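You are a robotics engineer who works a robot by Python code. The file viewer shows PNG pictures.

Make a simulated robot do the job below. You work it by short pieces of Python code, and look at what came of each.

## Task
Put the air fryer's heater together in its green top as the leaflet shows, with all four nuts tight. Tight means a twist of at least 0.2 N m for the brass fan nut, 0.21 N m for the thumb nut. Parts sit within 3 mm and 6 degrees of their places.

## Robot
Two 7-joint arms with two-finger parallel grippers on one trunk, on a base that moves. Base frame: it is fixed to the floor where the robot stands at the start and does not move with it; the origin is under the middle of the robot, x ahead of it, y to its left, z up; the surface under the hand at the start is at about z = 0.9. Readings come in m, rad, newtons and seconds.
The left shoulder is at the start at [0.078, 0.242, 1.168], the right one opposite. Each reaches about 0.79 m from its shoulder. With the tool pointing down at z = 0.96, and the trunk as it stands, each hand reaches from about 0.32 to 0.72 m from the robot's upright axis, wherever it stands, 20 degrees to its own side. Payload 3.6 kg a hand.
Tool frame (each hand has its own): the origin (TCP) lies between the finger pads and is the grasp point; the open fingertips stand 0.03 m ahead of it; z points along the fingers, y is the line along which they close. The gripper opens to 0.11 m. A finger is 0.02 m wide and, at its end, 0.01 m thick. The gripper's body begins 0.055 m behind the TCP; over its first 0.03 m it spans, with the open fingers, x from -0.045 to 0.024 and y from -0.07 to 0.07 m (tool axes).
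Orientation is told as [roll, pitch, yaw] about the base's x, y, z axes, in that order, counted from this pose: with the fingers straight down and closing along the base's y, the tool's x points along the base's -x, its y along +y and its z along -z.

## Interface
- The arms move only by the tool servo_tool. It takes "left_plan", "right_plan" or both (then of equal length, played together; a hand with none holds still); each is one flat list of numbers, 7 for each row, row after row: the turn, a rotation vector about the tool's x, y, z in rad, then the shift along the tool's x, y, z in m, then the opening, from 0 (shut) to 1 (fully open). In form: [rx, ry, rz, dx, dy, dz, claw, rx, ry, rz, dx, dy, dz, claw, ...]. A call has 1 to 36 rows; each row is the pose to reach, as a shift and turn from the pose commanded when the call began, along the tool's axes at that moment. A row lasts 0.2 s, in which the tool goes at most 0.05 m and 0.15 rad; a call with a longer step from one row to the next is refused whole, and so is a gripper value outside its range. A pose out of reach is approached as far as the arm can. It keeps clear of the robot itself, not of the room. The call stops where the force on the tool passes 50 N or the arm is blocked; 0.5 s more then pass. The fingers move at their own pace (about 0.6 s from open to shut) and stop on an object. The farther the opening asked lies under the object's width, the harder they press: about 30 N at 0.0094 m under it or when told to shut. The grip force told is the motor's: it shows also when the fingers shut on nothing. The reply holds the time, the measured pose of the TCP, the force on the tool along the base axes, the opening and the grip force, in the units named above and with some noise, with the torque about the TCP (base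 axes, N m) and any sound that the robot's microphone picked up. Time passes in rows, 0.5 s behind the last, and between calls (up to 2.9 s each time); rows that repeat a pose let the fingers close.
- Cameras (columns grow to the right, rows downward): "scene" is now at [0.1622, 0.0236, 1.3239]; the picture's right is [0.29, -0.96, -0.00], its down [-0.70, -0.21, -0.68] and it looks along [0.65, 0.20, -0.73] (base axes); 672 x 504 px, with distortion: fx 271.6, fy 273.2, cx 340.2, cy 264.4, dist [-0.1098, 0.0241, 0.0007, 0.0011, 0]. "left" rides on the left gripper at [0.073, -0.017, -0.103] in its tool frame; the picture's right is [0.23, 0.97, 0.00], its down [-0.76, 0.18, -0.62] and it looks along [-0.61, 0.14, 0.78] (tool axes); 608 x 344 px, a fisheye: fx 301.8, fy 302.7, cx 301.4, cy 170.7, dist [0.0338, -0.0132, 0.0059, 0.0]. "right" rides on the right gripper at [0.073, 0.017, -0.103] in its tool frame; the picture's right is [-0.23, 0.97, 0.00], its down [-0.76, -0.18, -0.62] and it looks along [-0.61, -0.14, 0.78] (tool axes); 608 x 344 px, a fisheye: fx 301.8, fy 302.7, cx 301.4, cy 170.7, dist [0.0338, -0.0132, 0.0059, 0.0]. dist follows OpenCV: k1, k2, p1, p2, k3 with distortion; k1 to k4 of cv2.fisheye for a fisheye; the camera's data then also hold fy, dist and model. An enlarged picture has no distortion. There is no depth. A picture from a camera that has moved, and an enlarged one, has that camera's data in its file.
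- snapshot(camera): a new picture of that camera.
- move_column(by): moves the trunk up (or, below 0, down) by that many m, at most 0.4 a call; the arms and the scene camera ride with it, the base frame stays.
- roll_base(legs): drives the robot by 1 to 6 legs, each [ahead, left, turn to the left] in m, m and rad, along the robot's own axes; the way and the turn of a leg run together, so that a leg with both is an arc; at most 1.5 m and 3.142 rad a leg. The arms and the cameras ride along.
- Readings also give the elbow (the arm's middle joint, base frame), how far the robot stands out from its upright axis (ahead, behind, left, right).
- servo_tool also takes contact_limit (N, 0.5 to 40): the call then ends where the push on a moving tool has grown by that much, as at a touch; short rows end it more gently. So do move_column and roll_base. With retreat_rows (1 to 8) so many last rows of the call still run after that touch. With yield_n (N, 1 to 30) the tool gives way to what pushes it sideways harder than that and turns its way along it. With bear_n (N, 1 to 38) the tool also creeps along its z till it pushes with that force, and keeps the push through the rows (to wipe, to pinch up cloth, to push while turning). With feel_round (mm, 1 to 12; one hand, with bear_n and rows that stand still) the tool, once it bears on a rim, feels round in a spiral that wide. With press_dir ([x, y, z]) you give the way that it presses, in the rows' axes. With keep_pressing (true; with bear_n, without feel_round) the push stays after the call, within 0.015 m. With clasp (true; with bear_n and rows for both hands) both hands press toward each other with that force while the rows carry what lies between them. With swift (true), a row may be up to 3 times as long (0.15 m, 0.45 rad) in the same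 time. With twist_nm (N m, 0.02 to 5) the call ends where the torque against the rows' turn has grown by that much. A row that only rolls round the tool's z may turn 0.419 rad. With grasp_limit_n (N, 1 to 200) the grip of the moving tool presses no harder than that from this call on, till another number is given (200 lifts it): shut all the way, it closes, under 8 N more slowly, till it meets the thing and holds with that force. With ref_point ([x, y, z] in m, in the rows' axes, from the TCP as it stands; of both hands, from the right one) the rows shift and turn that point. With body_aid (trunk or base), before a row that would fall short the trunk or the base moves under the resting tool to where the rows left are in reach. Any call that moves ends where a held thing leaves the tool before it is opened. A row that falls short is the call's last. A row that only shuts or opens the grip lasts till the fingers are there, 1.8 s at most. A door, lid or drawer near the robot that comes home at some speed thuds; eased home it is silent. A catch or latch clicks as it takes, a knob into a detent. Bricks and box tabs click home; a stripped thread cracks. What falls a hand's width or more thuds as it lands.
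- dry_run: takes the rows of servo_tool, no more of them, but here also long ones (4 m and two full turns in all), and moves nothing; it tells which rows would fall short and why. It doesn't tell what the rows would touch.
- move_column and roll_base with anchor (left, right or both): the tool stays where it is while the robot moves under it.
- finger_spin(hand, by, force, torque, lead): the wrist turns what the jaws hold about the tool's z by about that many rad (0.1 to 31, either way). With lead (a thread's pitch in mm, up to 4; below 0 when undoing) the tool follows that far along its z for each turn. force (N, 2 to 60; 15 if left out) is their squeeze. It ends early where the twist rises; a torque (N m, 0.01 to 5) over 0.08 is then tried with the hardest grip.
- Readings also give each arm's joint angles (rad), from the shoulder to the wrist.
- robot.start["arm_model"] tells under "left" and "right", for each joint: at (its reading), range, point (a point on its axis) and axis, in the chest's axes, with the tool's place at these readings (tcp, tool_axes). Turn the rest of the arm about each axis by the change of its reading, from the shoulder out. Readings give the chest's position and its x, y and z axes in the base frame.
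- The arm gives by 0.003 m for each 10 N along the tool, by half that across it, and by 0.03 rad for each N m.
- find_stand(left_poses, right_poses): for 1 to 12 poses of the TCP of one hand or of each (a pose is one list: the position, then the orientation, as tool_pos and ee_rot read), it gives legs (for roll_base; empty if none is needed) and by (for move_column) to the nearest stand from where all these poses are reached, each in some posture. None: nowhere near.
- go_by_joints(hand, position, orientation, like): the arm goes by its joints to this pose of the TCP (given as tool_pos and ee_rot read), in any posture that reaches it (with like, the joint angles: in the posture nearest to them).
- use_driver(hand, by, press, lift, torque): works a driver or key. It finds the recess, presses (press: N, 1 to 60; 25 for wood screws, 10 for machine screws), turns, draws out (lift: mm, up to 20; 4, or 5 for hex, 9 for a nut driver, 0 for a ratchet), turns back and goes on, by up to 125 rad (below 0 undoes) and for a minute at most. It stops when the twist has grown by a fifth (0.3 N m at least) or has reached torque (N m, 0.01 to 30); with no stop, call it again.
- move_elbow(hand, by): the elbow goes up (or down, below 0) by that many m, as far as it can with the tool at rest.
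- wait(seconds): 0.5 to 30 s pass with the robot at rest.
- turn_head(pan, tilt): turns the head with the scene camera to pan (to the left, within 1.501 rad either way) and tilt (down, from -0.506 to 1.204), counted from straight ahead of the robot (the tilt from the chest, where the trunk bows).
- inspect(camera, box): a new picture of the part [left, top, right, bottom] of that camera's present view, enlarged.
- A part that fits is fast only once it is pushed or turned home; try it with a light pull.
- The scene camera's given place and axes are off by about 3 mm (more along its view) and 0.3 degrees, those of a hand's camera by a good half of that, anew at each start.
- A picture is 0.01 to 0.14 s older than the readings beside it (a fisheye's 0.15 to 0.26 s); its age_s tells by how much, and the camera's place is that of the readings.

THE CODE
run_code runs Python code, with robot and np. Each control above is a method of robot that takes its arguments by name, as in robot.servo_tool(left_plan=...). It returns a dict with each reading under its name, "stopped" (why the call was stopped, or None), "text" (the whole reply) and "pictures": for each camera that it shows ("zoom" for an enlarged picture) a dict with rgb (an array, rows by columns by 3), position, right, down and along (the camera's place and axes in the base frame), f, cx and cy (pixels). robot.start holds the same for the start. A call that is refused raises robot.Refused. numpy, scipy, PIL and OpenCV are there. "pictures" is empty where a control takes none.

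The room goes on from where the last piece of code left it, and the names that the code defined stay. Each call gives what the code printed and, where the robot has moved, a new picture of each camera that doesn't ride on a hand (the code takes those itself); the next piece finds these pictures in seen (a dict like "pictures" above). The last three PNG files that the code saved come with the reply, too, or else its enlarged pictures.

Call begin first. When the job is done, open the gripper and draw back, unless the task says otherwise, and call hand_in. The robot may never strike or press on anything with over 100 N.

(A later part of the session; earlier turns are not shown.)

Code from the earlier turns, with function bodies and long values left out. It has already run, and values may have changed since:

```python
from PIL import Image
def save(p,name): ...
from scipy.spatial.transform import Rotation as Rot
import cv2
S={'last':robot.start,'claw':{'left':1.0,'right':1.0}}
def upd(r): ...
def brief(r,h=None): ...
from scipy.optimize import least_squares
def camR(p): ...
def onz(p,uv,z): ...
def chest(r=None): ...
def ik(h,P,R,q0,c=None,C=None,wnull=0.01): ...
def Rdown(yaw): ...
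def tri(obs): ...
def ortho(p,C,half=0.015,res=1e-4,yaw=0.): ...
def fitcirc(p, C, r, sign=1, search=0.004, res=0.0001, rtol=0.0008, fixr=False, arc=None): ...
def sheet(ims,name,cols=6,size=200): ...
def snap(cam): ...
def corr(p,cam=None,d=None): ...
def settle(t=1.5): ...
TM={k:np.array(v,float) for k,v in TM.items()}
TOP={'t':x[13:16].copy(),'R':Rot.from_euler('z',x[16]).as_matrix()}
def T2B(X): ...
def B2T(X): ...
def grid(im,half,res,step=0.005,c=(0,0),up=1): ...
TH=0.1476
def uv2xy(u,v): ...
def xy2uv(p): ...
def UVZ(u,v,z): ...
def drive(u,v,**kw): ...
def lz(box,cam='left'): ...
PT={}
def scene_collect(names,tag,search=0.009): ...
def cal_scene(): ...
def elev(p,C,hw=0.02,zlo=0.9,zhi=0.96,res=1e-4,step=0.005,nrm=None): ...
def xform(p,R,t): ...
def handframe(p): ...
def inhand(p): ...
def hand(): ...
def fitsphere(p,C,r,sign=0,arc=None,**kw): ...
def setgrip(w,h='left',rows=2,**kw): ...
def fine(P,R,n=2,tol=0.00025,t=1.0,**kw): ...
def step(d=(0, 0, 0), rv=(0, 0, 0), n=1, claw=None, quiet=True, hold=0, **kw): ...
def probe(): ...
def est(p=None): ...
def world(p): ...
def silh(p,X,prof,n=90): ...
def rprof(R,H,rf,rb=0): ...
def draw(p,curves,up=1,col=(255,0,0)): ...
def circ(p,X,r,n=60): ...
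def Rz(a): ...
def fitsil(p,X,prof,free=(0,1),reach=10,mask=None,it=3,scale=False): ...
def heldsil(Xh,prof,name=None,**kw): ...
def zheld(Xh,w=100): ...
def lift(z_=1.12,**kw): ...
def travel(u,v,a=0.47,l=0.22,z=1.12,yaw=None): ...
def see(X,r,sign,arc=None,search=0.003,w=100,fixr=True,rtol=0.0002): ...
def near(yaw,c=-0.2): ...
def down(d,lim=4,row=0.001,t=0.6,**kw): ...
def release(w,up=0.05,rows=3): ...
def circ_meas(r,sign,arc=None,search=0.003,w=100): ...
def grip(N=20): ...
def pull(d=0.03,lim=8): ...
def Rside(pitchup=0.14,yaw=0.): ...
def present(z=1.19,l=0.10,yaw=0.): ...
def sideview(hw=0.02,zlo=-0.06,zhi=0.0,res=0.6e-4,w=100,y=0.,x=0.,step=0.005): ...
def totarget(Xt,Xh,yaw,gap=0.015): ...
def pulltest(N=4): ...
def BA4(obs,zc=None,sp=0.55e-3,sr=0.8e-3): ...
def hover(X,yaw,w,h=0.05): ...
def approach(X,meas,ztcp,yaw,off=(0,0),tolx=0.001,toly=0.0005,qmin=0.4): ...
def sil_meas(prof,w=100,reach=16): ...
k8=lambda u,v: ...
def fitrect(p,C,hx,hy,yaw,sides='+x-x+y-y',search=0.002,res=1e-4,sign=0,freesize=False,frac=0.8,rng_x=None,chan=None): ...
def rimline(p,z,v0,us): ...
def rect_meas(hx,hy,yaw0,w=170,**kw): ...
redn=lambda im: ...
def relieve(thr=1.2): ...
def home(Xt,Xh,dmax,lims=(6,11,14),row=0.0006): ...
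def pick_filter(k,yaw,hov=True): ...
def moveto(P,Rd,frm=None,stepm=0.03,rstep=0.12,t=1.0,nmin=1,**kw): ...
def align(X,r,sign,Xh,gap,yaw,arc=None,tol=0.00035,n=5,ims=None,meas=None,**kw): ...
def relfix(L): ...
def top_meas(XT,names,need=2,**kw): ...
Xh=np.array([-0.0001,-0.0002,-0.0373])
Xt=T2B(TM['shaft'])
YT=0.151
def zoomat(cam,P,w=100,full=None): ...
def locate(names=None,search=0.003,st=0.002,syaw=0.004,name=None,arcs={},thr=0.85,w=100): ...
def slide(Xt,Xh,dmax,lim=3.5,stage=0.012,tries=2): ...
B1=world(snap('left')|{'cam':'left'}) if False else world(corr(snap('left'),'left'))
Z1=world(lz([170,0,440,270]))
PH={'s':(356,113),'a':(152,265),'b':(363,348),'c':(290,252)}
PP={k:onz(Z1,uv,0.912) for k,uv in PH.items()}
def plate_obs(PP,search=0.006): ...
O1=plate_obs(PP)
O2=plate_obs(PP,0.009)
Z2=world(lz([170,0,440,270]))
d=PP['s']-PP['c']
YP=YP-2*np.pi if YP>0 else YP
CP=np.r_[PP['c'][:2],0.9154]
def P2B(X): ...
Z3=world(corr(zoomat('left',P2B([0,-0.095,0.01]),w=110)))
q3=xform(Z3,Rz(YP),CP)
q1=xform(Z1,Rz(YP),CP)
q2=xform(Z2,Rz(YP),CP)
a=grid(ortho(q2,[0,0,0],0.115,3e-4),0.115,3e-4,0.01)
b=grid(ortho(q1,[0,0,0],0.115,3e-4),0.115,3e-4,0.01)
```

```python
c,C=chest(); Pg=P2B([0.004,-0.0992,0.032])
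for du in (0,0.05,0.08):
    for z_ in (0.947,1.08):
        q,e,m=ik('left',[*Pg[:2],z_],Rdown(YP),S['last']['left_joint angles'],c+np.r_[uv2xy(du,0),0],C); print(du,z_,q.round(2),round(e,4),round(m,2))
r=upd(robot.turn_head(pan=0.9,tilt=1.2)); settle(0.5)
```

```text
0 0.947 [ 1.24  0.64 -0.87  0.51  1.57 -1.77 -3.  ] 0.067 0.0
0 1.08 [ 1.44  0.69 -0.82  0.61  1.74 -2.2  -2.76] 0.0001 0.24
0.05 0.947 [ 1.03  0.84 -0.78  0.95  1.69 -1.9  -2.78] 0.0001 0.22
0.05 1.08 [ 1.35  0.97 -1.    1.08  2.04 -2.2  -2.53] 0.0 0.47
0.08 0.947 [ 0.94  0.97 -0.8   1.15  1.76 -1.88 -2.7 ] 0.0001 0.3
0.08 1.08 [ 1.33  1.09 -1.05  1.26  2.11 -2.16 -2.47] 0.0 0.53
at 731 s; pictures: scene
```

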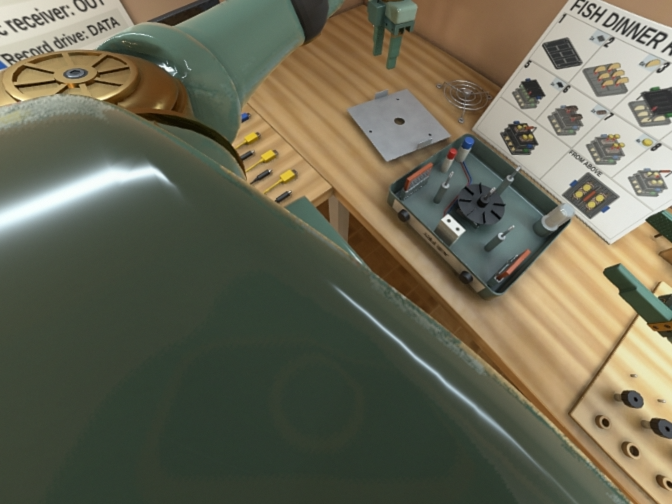

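```python
r=upd(robot.turn_head(pan=0.6,tilt=0.85))
drive(0.09,0.215)
Xtab=P2B([-0.005,-0.0992,0.018])
moveto(P2B([0.004,-0.0992,0.10]),Rz(YP),t=0,claw=0.016/0.11)
moveto(P2B([0.004,-0.0992,0.058]),Rz(YP),t=1.3,stepm=0.015)
def tab_meas(X):
    z=corr(zoomat('left',X,w=120)); f=fitrect(world(z),X,0.02,0.0007,YP,sides='+y-y-x',sign=-1,search=0.002,rng_x=(-0.018,-0.006),res=0.6e-4); f['frm']=est(z); f['q']=f['score']; return f
f=tab_meas(Xtab); print((f['X']-CP)@Rz(YP),f['yaw']-YP,f['q'],S['last']['left_joint angles'])
sheet([f['vis'],zoomat('left',Xtab,w=120)['rgb']],'a.png',cols=2,size=600)
```

```text
drive -> [0.086  0.2201] 0.146 stands out [0.685, 0.321, 0.564, 0.543]
left pos [0.5615, 0.8122, 1.0432] rot [0.0, -0.007, 3.092] F [0.0, 0.9, 0.3] M [0.01, 0.0, -0.01] w 0.0503 gf 0.2
[-0.00419852 -0.09898237  0.018     ] -5.8834356589265724e-05 0.5714285714285714 [1.086, 0.974, -0.96, 1.143, 1.847, -1.887, -2.658]
at 738 s; pictures: scene, a.png
```

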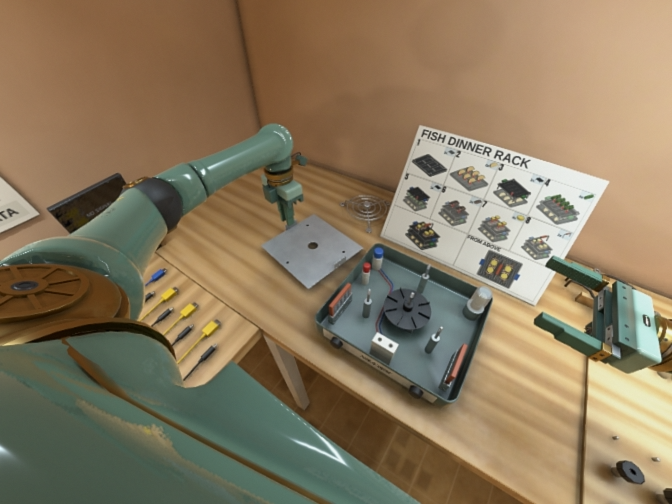

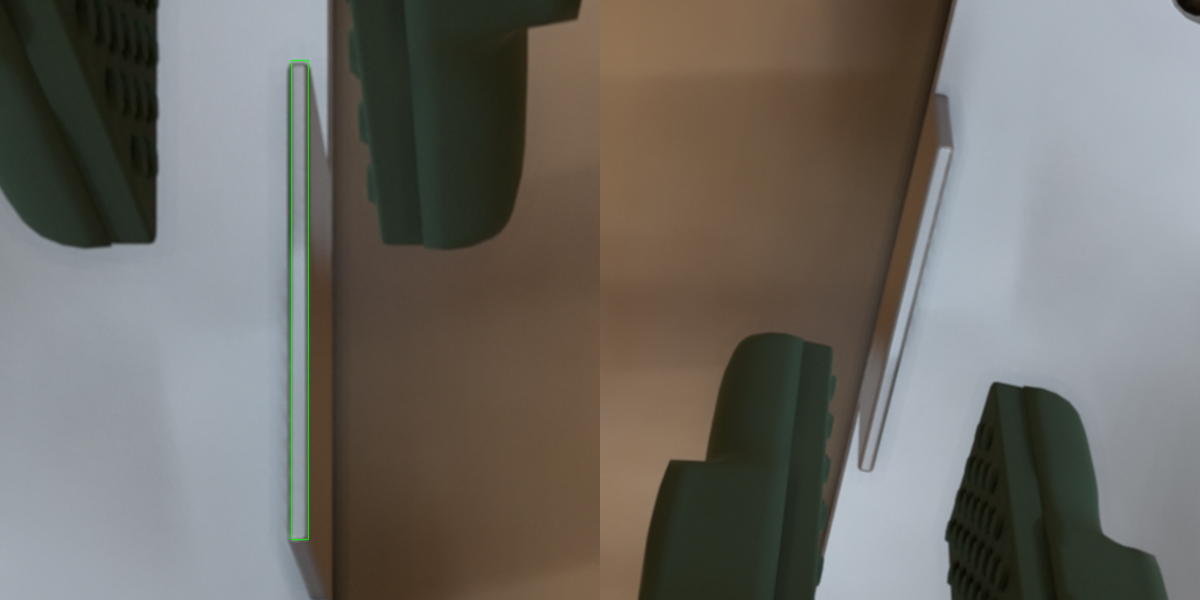

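```python
Xh,ims=approach(f['X'],tab_meas,0.9475,YP,off=(-0.009,0),toly=0.0006,qmin=0.4)
if Xh is not None:
    Rh0,th0=est(); print('plate centre in hand',(CP-th0)@Rh0)
    grip(200)
    for d in (0.006,0.008):
        r=pull(d,lim=6)
    save(zoomat('scene',CP,w=130),'b.png')
    Image.fromarray(snap('left')['rgb']).resize((1216,688),Image.LANCZOS).save('a.png')
```

```text
approach err [ -0.47  -1.28 -25.57] q 0.57
 approach err [ 0.    0.31 -0.18] q 0.57
part top in hand [ -9.     0.26 -14.28] uv [0.6155 0.708 ]
plate centre in hand [-0.00404176  0.09989196 -0.03250034]
grip w 0.0017 N 29.7 F [-0.2, -0.16, 0.02] M [0.05, -0.04, 0.01]
lift None [] w 0.0017 F [-0.21, 0.01, -2.05] M [0.18, -0.01, -0.01]
lift None [] w 0.0017 F [-0.09, -0.22, -2.14] M [0.2, -0.03, -0.01]
at 746 s; pictures: scene, b.png, a.png
```

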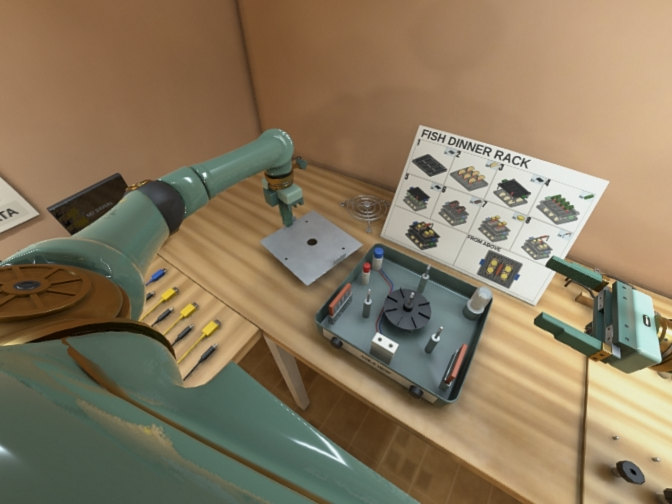

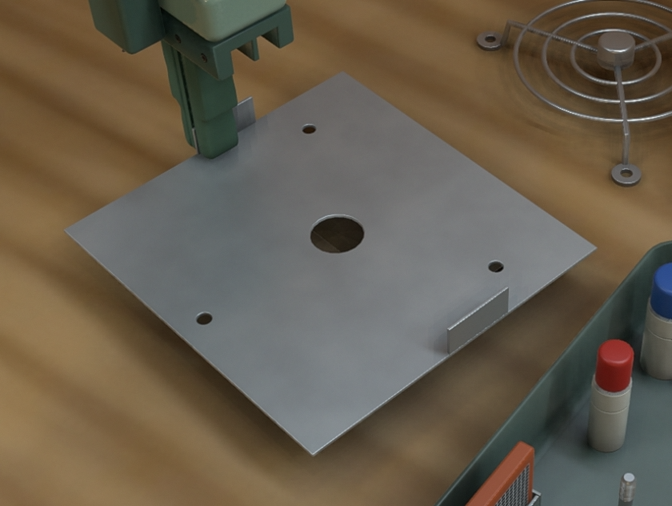

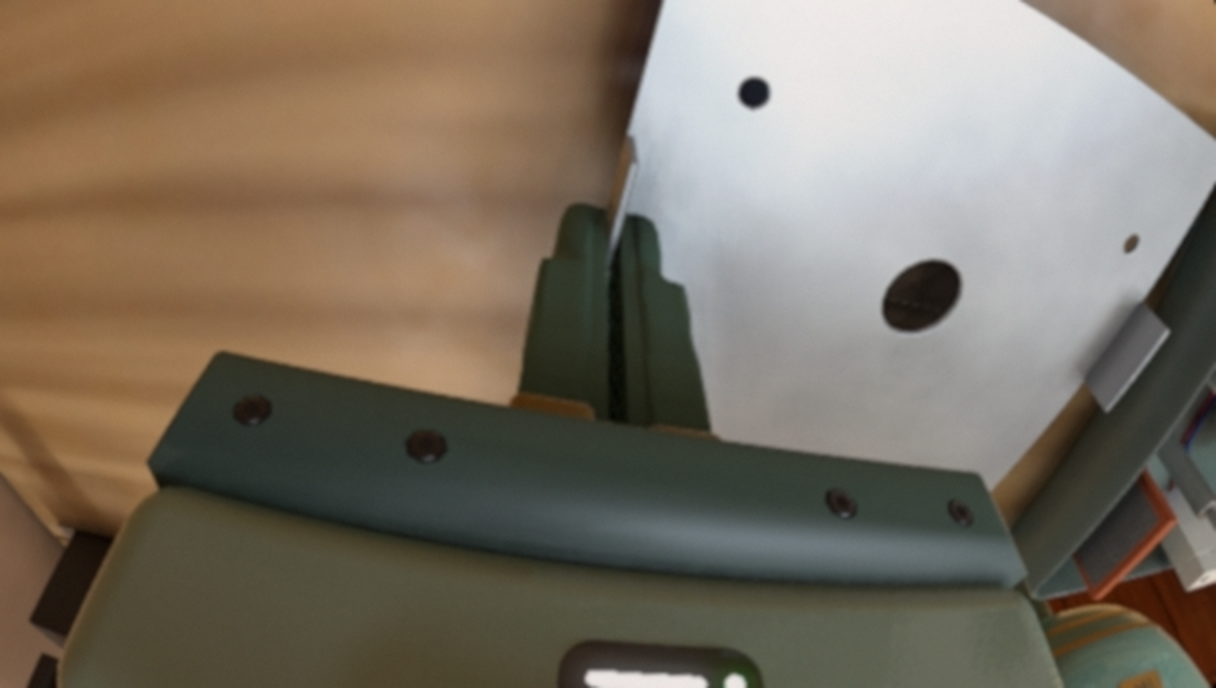

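```python
PM={'R':([-0.0425,-0.07361,0],0.004),'c':([0,0,0],0.014),'L':([-0.0425,0.07361,0],0.004)}
GP=np.array([0.004,-0.0992,0.0]); PH0={'t':np.array([0,-0.0002,-0.0325]),'rv':np.zeros(3)}
def plate_in_hand(search=0.006):
    R=Rot.from_rotvec(PH0['rv']).as_matrix(); t=PH0['t']-R@GP; obs=[]; ims=[]
    Rh,th=hand(); full=corr(snap('left'),'left')
    for k,(X,r_) in PM.items():
        zq=inhand(corr(zoomat('left',th+Rh@(t+R@X),w=100,full=full)))
        f=fitcirc(xform(zq,R,t),np.array(X,float),r_,0,search=search,rtol=0.0004); ims.append(f['vis']); obs.append((zq,f['uv'],np.array(X),f['score'],f['r']))
    def res(x):
        R=Rot.from_rotvec(x[3:]).as_matrix(); o=[]
        for p,uv,X,sc_,_ in obs:
            Xc=(x[:3]+R@(X-GP)-p['position'])@camR(p); o.append((Xc[:2]-Xc[2]*(uv-[p['cx'],p['cy']])/p['f'])/1e-4)
        return np.r_[np.concatenate(o),x[0]/0.001,(x[1]+0.0002)/0.0004,(x[2]+0.0325)/0.0008,x[4]/0.005,x[5]/0.005]
    s=least_squares(res,np.r_[PH0['t'],PH0['rv']],x_scale=1e-3); PH0['t'],PH0['rv']=s.x[:3],s.x[3:]
    print('grip pt',(s.x[:3]*1e3).round(2),'rot mrad',(s.x[3:]*1e3).round(1),'res',s.fun.round(1),[(round(o[3],2),round(o[4]*1e3,2)) for o in obs])
    R=Rot.from_rotvec(s.x[3:]).as_matrix(); return R,s.x[:3]-R@GP,ims
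Rp,tp,ims=plate_in_hand(0.01); Rp,tp,ims=plate_in_hand(0.003)
settle(5); Rp,tp,i2=plate_in_hand(0.003)
sheet(ims+i2,'a.png',cols=6,size=260)
```

```text
grip pt [ -0.41  -0.04 -31.73] rot mrad [-6.  -0.8 -0.2] res [-0.4  0.2  0.4 -0.7 -0.1  0.4 -0.4  0.4  1.  -0.2 -0. ] [(np.float64(1.0), np.float64(4.11)), (np.float64(0.98), np.float64(14.05)), (np.float64(0.98), np.float64(3.88))]
grip pt [-4.000e-01 -3.000e-02 -3.174e+01] rot mrad [-6.2 -0.4 -0.2] res [-0.5  0.2  0.5 -0.7 -0.1  0.5 -0.4  0.4  0.9 -0.1 -0. ] [(np.float64(1.0), np.float64(4.09)), (np.float64(0.99), np.float64(14.08)), (np.float64(0.99), np.float64(3.9))]
grip pt [ -0.4   -0.04 -31.73] rot mrad [-6.3 -0.4 -0.2] res [-0.5  0.2  0.5 -0.7 -0.1  0.5 -0.4  0.4  1.  -0.1 -0. ] [(np.float64(1.0), np.float64(4.09)), (np.float64(0.98), np.float64(14.08)), (np.float64(0.99), np.float64(3.9))]
at 751 s; pictures: scene, a.png
```

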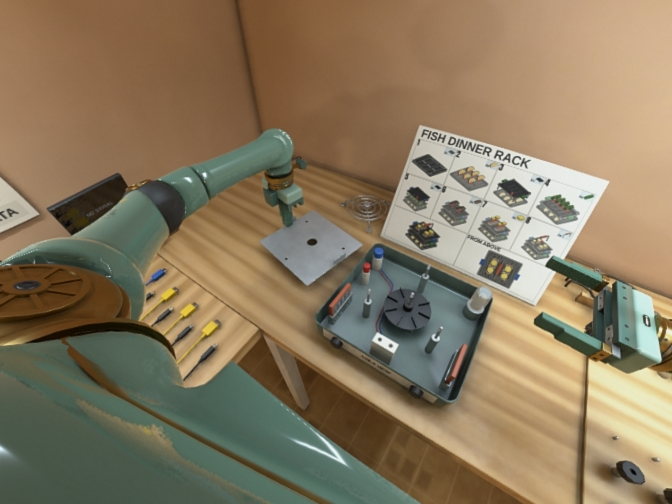

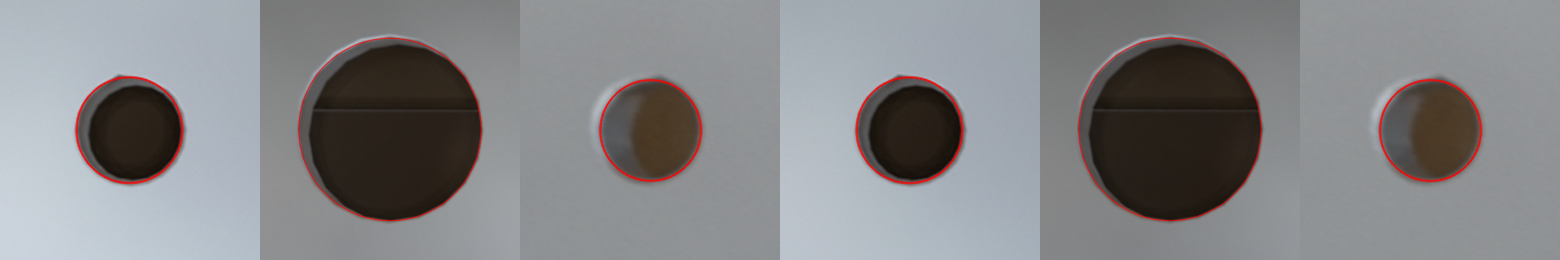

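```python
lift(1.10,stepm=0.012)
moveto(UVZ(0.52,0.56,1.11),Rz(YP),t=0,stepm=0.015)
moveto(UVZ(0.50,0.52,1.11),Rz(YP+1.67),t=0,rstep=0.08)
r=moveto(UVZ(0.52,0.42,1.11),Rz(YT),t=0,rstep=0.08); brief(r,'left')
drive(0.04,0.06)
r=upd(robot.turn_head(pan=0.45,tilt=0.85))
settle(1); Rp,tp,ims=plate_in_hand(0.003)
```

```text
left pos [0.4532, 0.4937, 1.109] rot [-0.003, -0.005, 0.158] F [-0.4, 0.8, -1.6] M [-0.2, -0.04, 0.01] w 0.0017 gf 29.2
drive -> [0.0462 0.061 ] 0.148 stands out [0.528, 0.315, 0.519, 0.543]
left pos [0.4329, 0.3279, 1.1083] rot [-0.003, -0.005, 0.156] F [0.2, 1.2, -2.4] M [-0.21, -0.01, -0.01] w 0.0017 gf 30.2
grip pt [ -0.57  -0.35 -31.74] rot mrad [-4.4 -5.7 -0.4] res [ 0.2  0.6 -0.3 -0.9  0.2  0.4 -0.6 -0.4  0.9 -1.1 -0.1] [(np.float64(0.92), np.float64(3.65)), (np.float64(0.96), np.float64(14.1)), (np.float64(0.67), np.float64(3.97))]
at 770 s; pictures: scene, 1504_zoom.png, 1505_zoom.png, 1506_zoom.png
```

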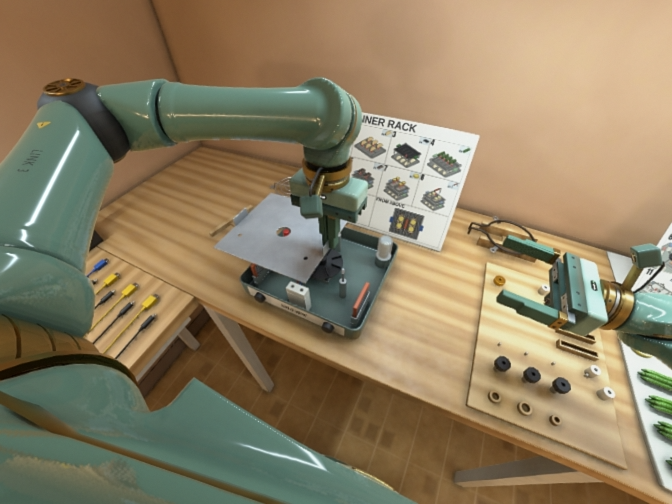

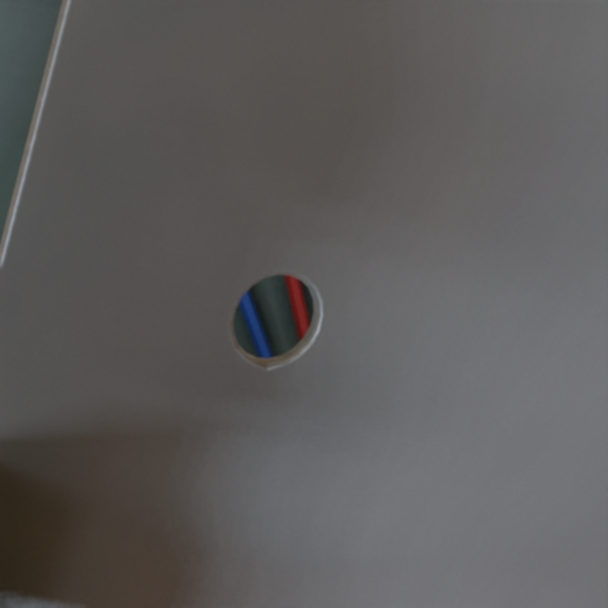

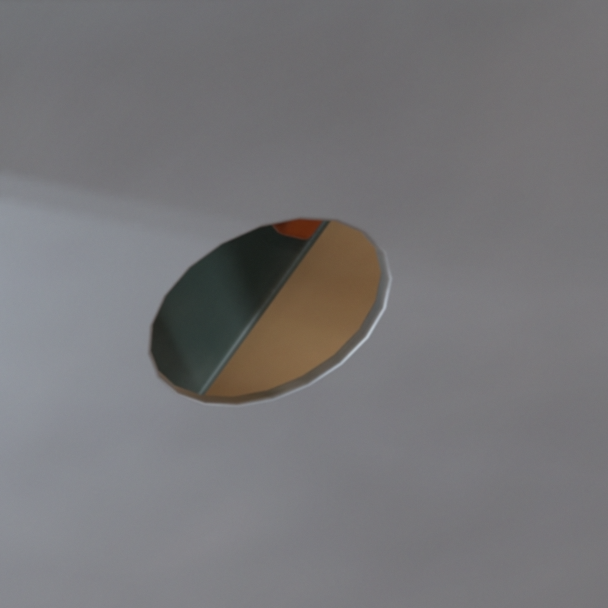

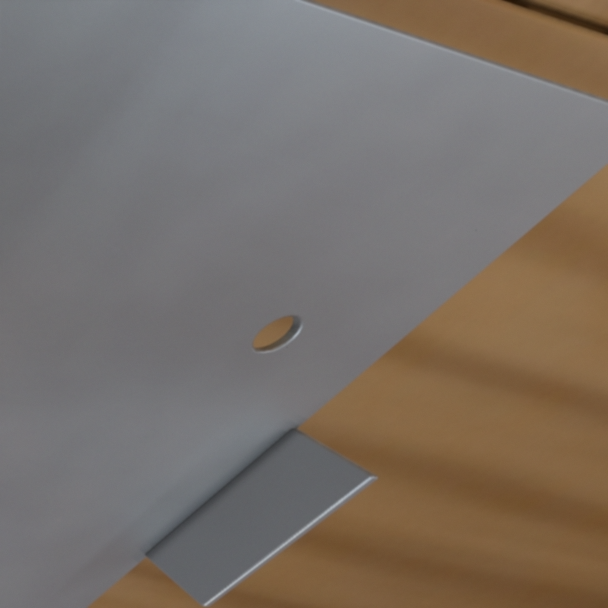

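```python
PH0['t']=np.array([-0.0004,-0.00004,-0.0317]); PH0['rv']=np.array([-0.0062,-0.0008,-0.0002])
Rp=Rot.from_rotvec(PH0['rv']).as_matrix(); tp=PH0['t']-Rp@GP
def plate_goal(gap,dx=0,dy=0,dyaw=0):
    Rd=Rz(YT+dyaw)@Rp.T; return T2B([dx,dy,0.052+0.0012+gap])-Rd@tp,Rd
P,Rd=plate_goal(0.06); moveto(P,Rd,t=0,stepm=0.02)
P,Rd=plate_goal(0.015); moveto(P,Rd,t=1,stepm=0.008,contact_limit=3)
P,Rd=plate_goal(0.003); r=moveto(P,Rd,t=1.2,stepm=0.002,contact_limit=3)
def plate_views(name='a.png'):
    Rh,th=est(); R=Rh@Rp; t=th+Rh@tp; print('plate in top: t',(B2T(t)*1e3).round(2),'rot',(Rot.from_matrix(TOP['R'].T@R).as_rotvec()*1e3).round(1),S['last']['left_mean force'],S['last']['left_moment'])
    ims=[]
    for cam,ks in (('left',['R','c','L']),('scene',['R','c','L','B'])):
        full=corr(snap(cam),cam)
        for k in ks:
            X=np.array({'B':[0.085,0,0],**{a:b[0] for a,b in PM.items()}}[k],float)
            z=corr(zoomat(cam,t+R@X,w=100,full=full)); z=world(z) if cam=='left' else z
            hf=0.018 if k=='c' else 0.009; im=ortho(xform(z,R,t),X,hf,hf/150)
            if cam=='left': cv2.circle(im,(150,150),int(round((0.014 if k=='c' else 0.004)/hf*150)),(255,0,0),1)
            cv2.putText(im,cam+' '+k,(2,16),0,0.5,(255,255,0),1); ims.append(im)
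        if cam=='left': ims.append(np.zeros_like(im))
    sheet(ims,name,cols=4,size=301)
plate_views()
```

```text
plate in top: t [ 1.3   0.74 56.36] rot [-3.  -4.4 -4.5] [-0.03, -0.01, -2.26] [-0.19, -0.04, -0.01]
at 777 s; pictures: scene, a.png
```

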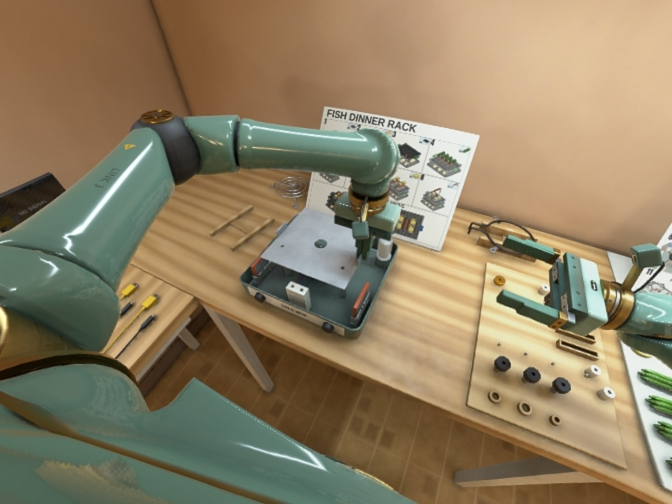

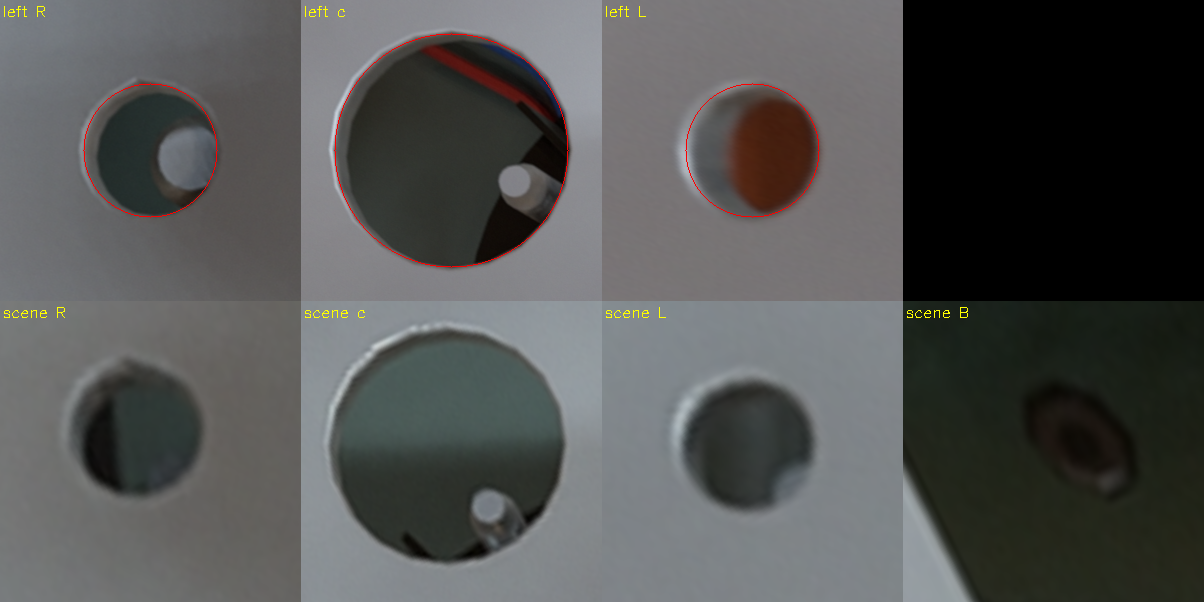

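```python
def plate_err():
    L=locate(['tipR','shaft'],arcs={'tipR':lambda e:e[:,1]>-0.4},thr=0.75,search=0.0025)
    Rh,th=L['frm']; R=Rh@Rp; t=th+Rh@tp; out=[]
    for k in ['tipR','tipL','tipB']:
        out.append(((L['t']+L['R']@TM[k])-(t+R@np.r_[TM[k][:2],-0.0012]))@Rz(YT))
    out=np.array(out); print((out*1e3).round(2).tolist()); return out,L
for i in range(4):
    e,L=plate_err()
    if L['n']<2: break
    if np.abs(e[:,:2]).max()<0.0006 or i==3: break
    d=e.mean(0); d[2]=0; dy=np.mean([np.cross(TM[k][:2],ee[:2])/0.085**2 for k,ee in zip(['tipR','tipL','tipB'],e)]); print('dyaw',dy)
    rv=np.array([0,0,dy*0.6 if abs(dy)>0.004 else 0]); step(d*0.7-np.cross(rv,tp),rv,contact_limit=3); settle(1)
plate_views(); sheet(S['lims'],'b.png')
```

```text
locate ['tipR', 'shaft'] t [0.4843 0.3904 0.9496] shift mm [ 1.19 -0.32  1.08] sdz 0.17 tilt/yaw mrad [ 0.1 -0.   0.6] maxres 0.01
[[0.18, -1.45, -2.13], [-0.56, -1.45, -1.66], [-0.19, -0.81, -2.45]]
dyaw 0.005040996387552764
locate ['tipR', 'shaft'] t [0.4831 0.3893 0.9508] shift mm [-0.02 -1.36  2.29] sdz 0.17 tilt/yaw mrad [ 0.4 -0.1  0.3] maxres 0.01
[[-0.47, -0.85, -0.98], [-1.27, -0.84, -0.46], [-0.87, -0.15, -1.22]]
dyaw 0.00544053669610513
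locate ['tipR', 'shaft'] t [0.4834 0.3909 0.9489] shift mm [0.28 0.23 0.38] sdz 0.18 tilt/yaw mrad [0.  0.  1.2] maxres 0.00
[[0.4, 0.36, -1.89], [0.85, 0.36, -1.59], [0.62, -0.03, -1.62]]
dyaw -0.0030482206154866264
locate ['tipR', 'shaft'] t [0.4834 0.391  0.9489] shift mm [0.28 0.26 0.36] sdz 0.18 tilt/yaw mrad [0.  0.  1.3] maxres 0.00
[[0.4, 0.39, -1.91], [0.84, 0.39, -1.61], [0.62, 0.0, -1.65]]
plate in top: t [-3.000e-01 -5.000e-02  5.528e+01] rot [-2.   0.9  4.3] [0.16, 0.14, -2.24] [-0.18, -0.04, 0.01]
at 782 s; pictures: scene, a.png, b.png
```

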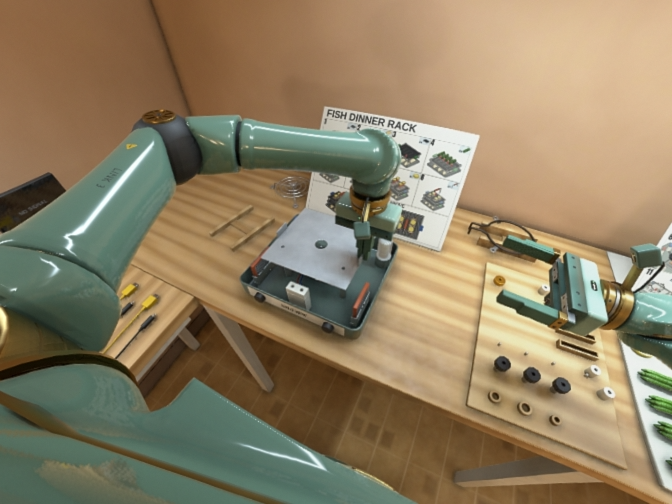

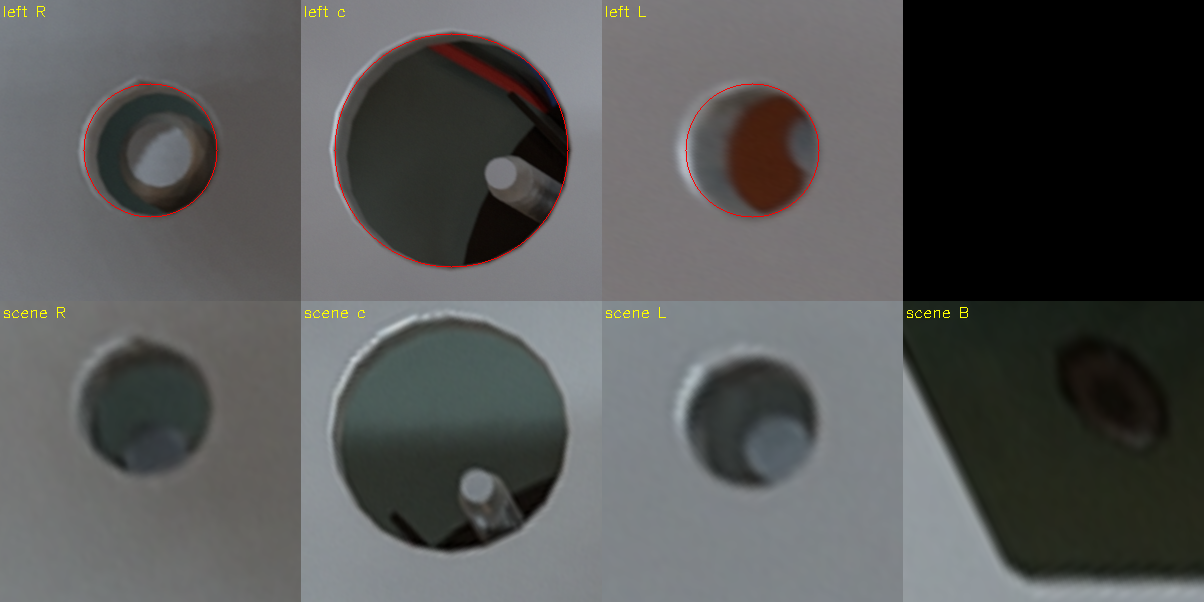

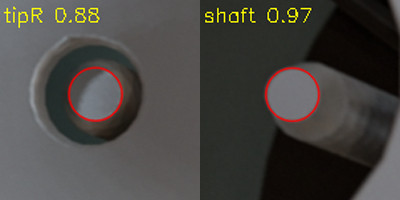

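```python
step([0.0003,0.0001,0])
r=down(0.008,lim=2.5,row=0.0005)
plate_views()
save(zoomat('right',T2B([0,0,0.05]),w=170),'b.png')
```

```text
down: stop= None [] | z 1.0285 F [0.0, 1.29, -2.32] M [-0.1, -0.03, -0.06] w 0.0017
plate in top: t [ 1.37 -1.24 48.36] rot [0.3 0.4 1.9] [0.0, 1.29, -2.32] [-0.1, -0.03, -0.06]
at 786 s; pictures: scene, a.png, b.png
```

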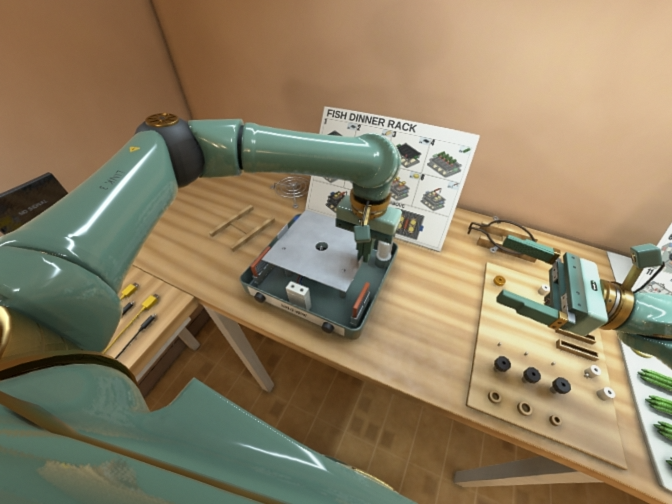

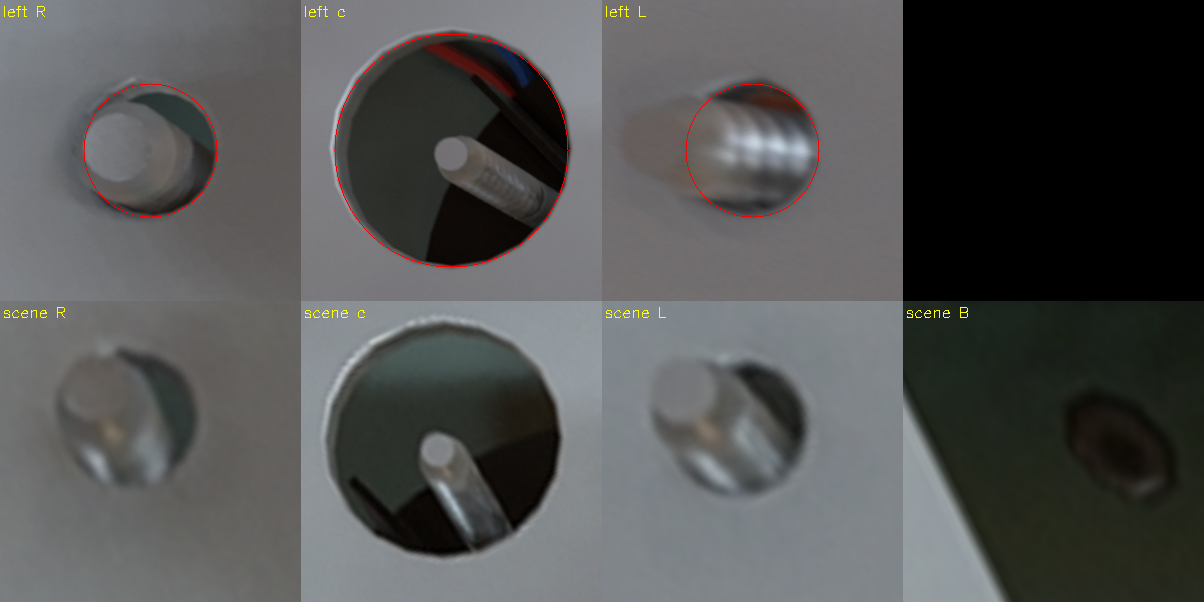

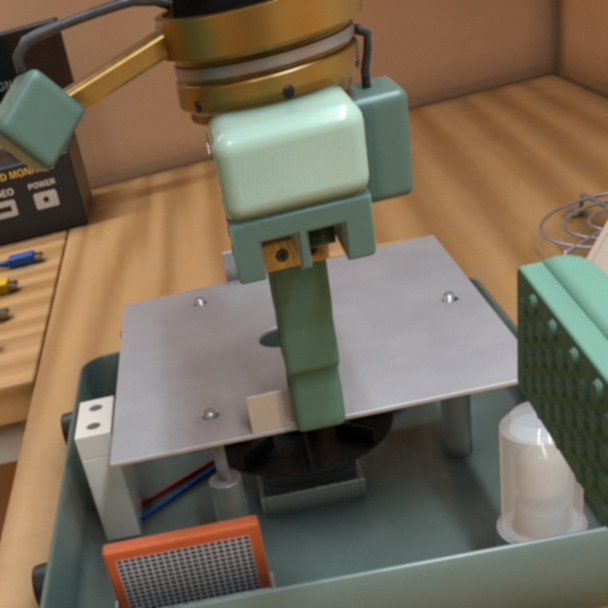

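```python
relieve(1.0)
Xh=np.array([0,0,-0.0329]); Xt=T2B([0,0,0.052])
dep=slide(Xt,Xh,0.038,lim=3,stage=0.010)
if dep>0.035:
    release(0.014,up=0.05); lift(1.12); settle(1)
sheet([zoomat('right',T2B([0,0,0.02]),w=170)['rgb'],zoomat('scene',T2B([0,0,0.02]),w=170)['rgb']],'b.png',cols=2,size=760)
```

```text
relieve [0.  1.3 0. ] -> [-0.01, -0.02, -2.17]
down: stop= None [] | z 1.0192 F [0.3, 0.21, -1.88] M [-0.22, 0.0, 0.0] w 0.0017
 depth 0.0142
down: stop= None [] | z 1.0083 F [-0.58, -0.26, -2.15] M [-0.19, -0.03, 0.01] w 0.0017
 depth 0.0251
down: stop= None [] | z 0.9988 F [-0.03, -0.21, -2.49] M [-0.19, -0.02, 0.01] w 0.0017
 depth 0.0346
down: stop= stopped in row 7 (left hand): the force on the tool changed by as much as was asked; the commanded pose now lies on the row's line, as far along as the tool got [] | z 0.9949 F [0.32, 0.11, -0.99] M [-0.15, -0.05, -0.04] w 0.0017
 depth 0.0385
released None 0.0136 []
at 804 s; pictures: scene, b.png
```

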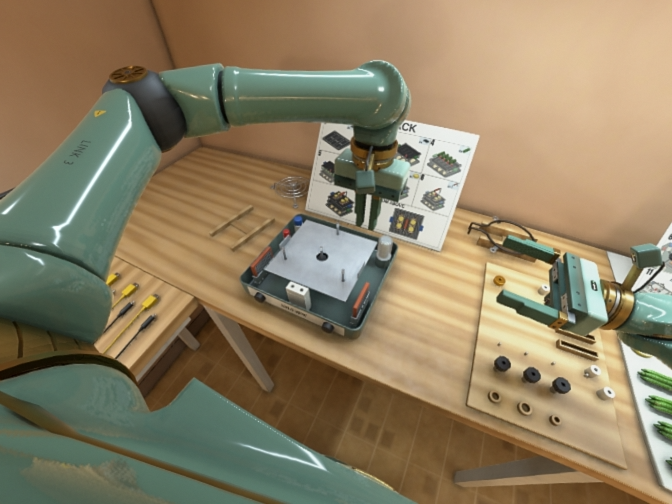

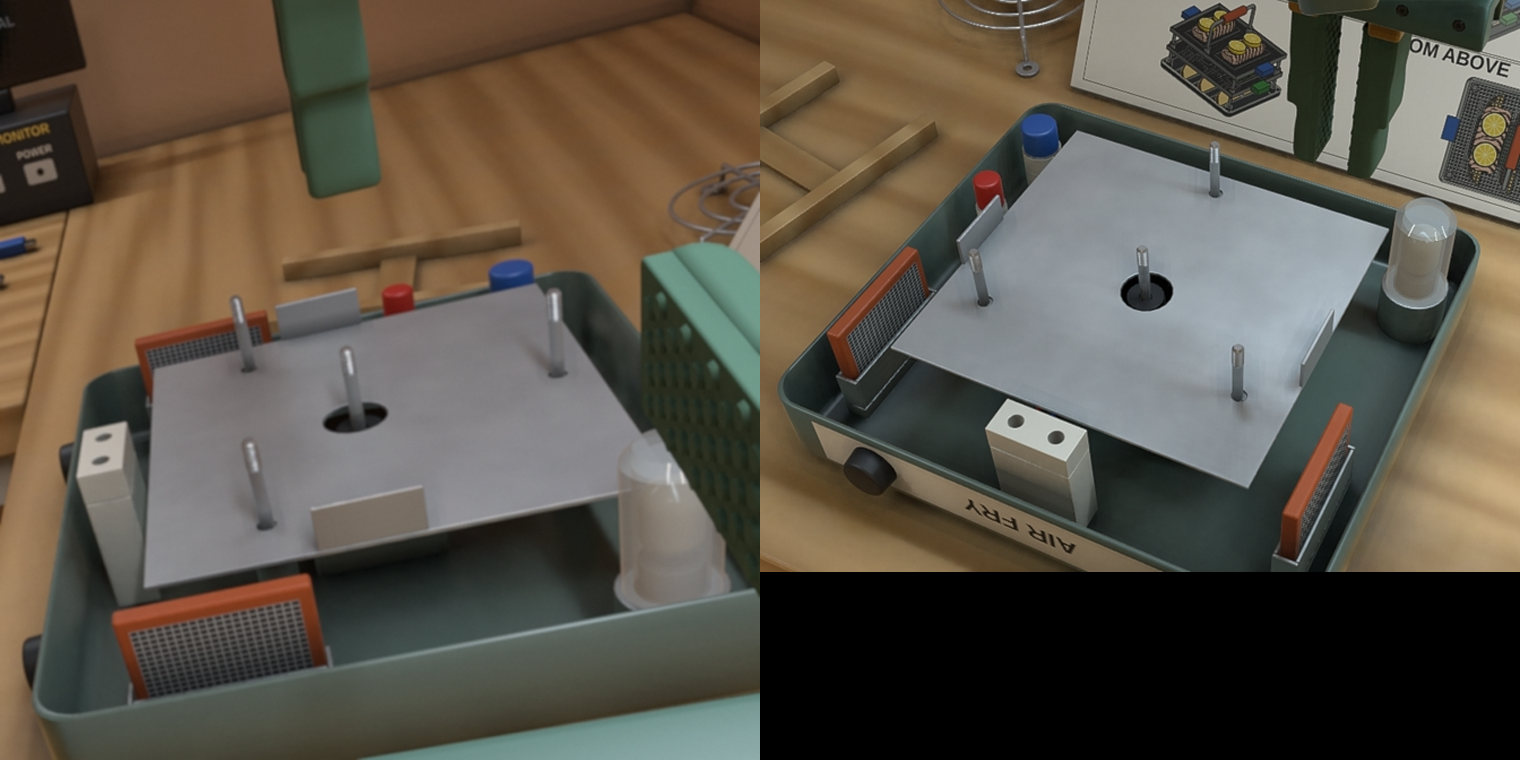

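```python
travel(0.05,-0.47,yaw=TH,z=1.13); r=upd(robot.turn_head(pan=0.35,tilt=0.85))
X=np.r_[PT['sfan'][:2],0.938]
moveto(X+[-0.03,0,0.10],Rz(TH),t=1.5,claw=0.06/0.11)
B1=world(corr(zoomat('left',X,w=170)))
moveto(X+[-0.02,0.02,0.10],Rz(TH-np.pi/2),t=1.5)
B2=world(corr(zoomat('left',X,w=170)))
fs=[fitcirc(p,X,0.0034,1,search=0.003,rtol=0.0003) for p in (B1,B2)]
Xb,e=tri([(p,f['uv']) for p,f in zip((B1,B2),fs)]); print(Xb,xy2uv(Xb),e,[f['r'] for f in fs],[f['score'] for f in fs])
sheet([grid(ortho(p,np.r_[Xb[:2],Xb[2]-0.007],0.05,1.3e-4,TH),0.05,1.3e-4,0.01) for p in (B1,B2)],'a.png',cols=2,size=771)
z=corr(zoomat('right',Xb,w=130)); Image.fromarray(elev(z,Xb,0.05,0.88,0.97,1e-4)).save('b.png')
```

```text
drive -> [ 0.0393 -0.482 ] 0.132 stands out [0.527, 0.315, 0.513, 0.545]
left pos [0.5496, -0.1859, 1.1313] rot [0.007, -0.001, 0.142] F [-0.9, -0.4, 0.1] M [0.03, -0.01, -0.01] w 0.0136 gf 0.0
[ 0.71502983 -0.17052557  0.9363588 ] [ 0.68217694 -0.27382703] [0.26, 0.26] [np.float64(0.0033067919571124257), np.float64(0.0032615637088261595)] [np.float64(0.9984361349591805), np.float64(0.9973984123606725)]
at 818 s; pictures: scene, a.png, b.png
```

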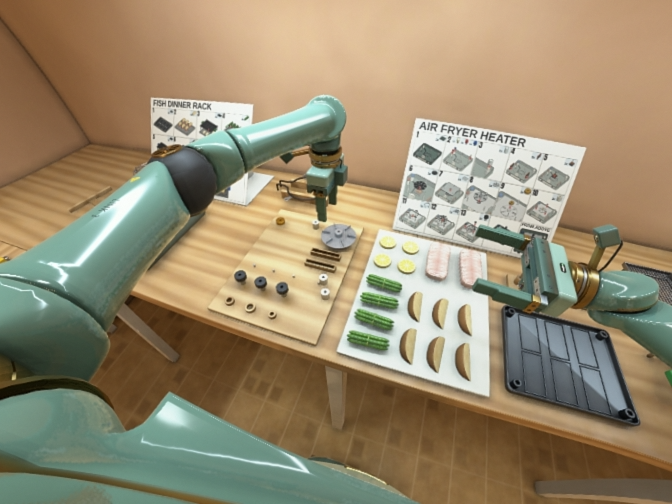

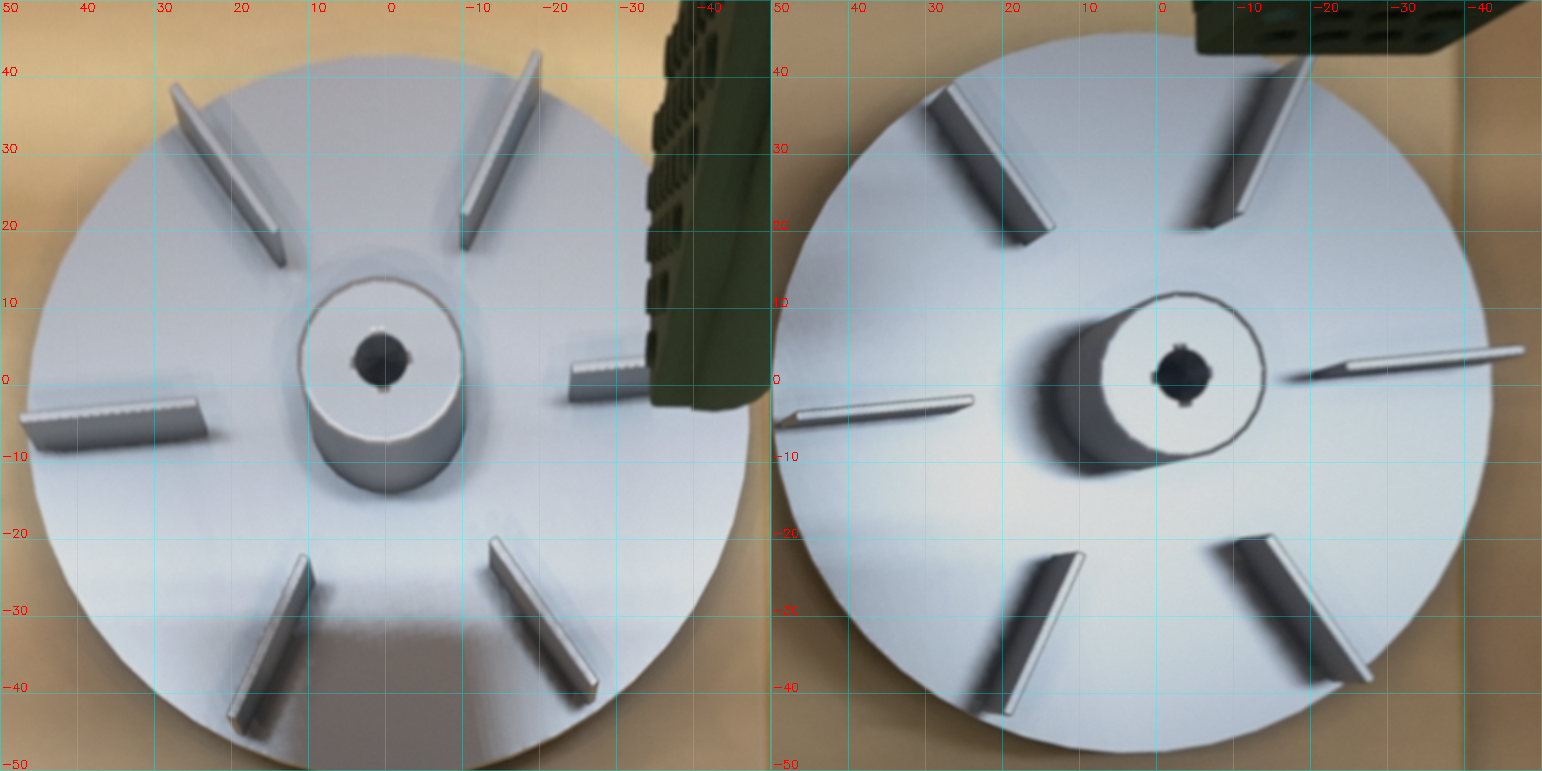

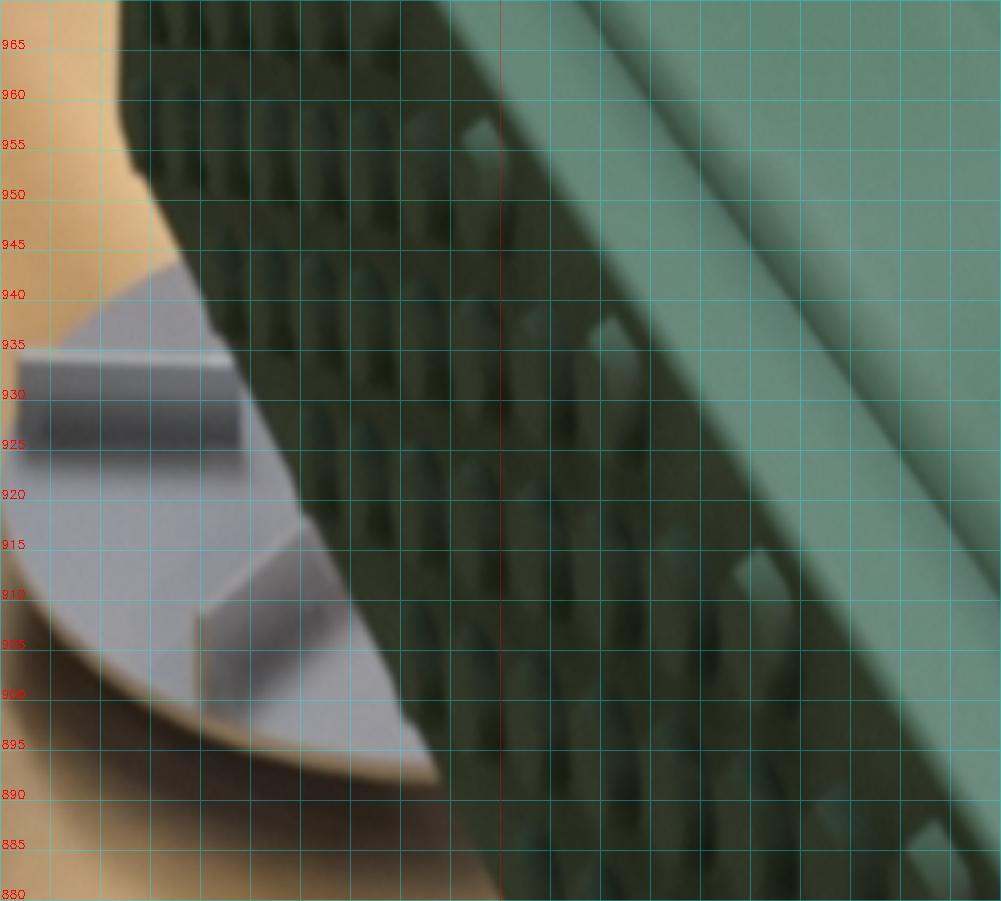

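```python
X=np.r_[Xb[:2],0.9372]; yaw=TH+0.094
moveto(X+[0,0,0.09],Rz(yaw),t=0,claw=0.025/0.11); moveto(X+[0,0,0.036],Rz(yaw),t=1.2,stepm=0.01)
hubm=circ_meas(0.0033,1,search=0.002)
Xh,ims=approach(X,hubm,X[2]+0.0345,yaw,tolx=0.0008,toly=0.0005,qmin=0.6)
if Xh is not None:
    Xh,i2=approach(X,hubm,X[2]+0.020,yaw,tolx=0.001,toly=0.0006,qmin=0.6); ims+=i2
if Xh is not None:
    grip(25); pull(0.02)
    zp=zheld(Xh); f3=fitcirc(zp,Xh,0.0033,1,search=0.0015,rtol=0.0002); print(f3['X']*1e3,f3['r'],f3['score']); ims.append(f3['vis'])
    lift(1.12,stepm=0.02); present(z=1.20); Image.fromarray(sideview(hw=0.052,zlo=-0.06,zhi=-0.02,res=0.8e-4,w=130)).save('b.png')
sheet(ims,'a.png',cols=7,size=200)
```

```text
approach err [ 1.63  1.33 -0.73] q 0.67
 approach err [ 0.6  0.  -0.3] q 0.68
part top in hand [  0.51   0.14 -34.8 ] uv [ 0.6812 -0.2734]
 approach err [  0.61   0.   -14.8 ] q 0.68
 approach err [-0.55  0.28 -0.91] q 0.65
part top in hand [ -0.47   0.32 -20.91] uv [ 0.6823 -0.2731]
grip w 0.0203 N 23.8 F [0.71, 0.64, 1.75] M [0.02, -0.01, 0.01]
lift None [] w 0.0203 F [-0.08, 0.13, -1.7] M [0.0, 0.01, -0.01]
Traceback (most recent call last):
  File "code103", line 10, in <module>
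    zp=zheld(Xh); f3=fitcirc(zp,Xh,0.0033,1,search=0.0015,rtol=0.0002); print(f3['X']*1e3,f3['r'],f3['score']); ims.append(f3['vis'])
                                                                              ~~^^^^^
TypeError: 'NoneType' object is not subscriptable
at 833 s; pictures: scene, 1637_zoom.png, 1641_zoom.png, 1648_zoom.png
```

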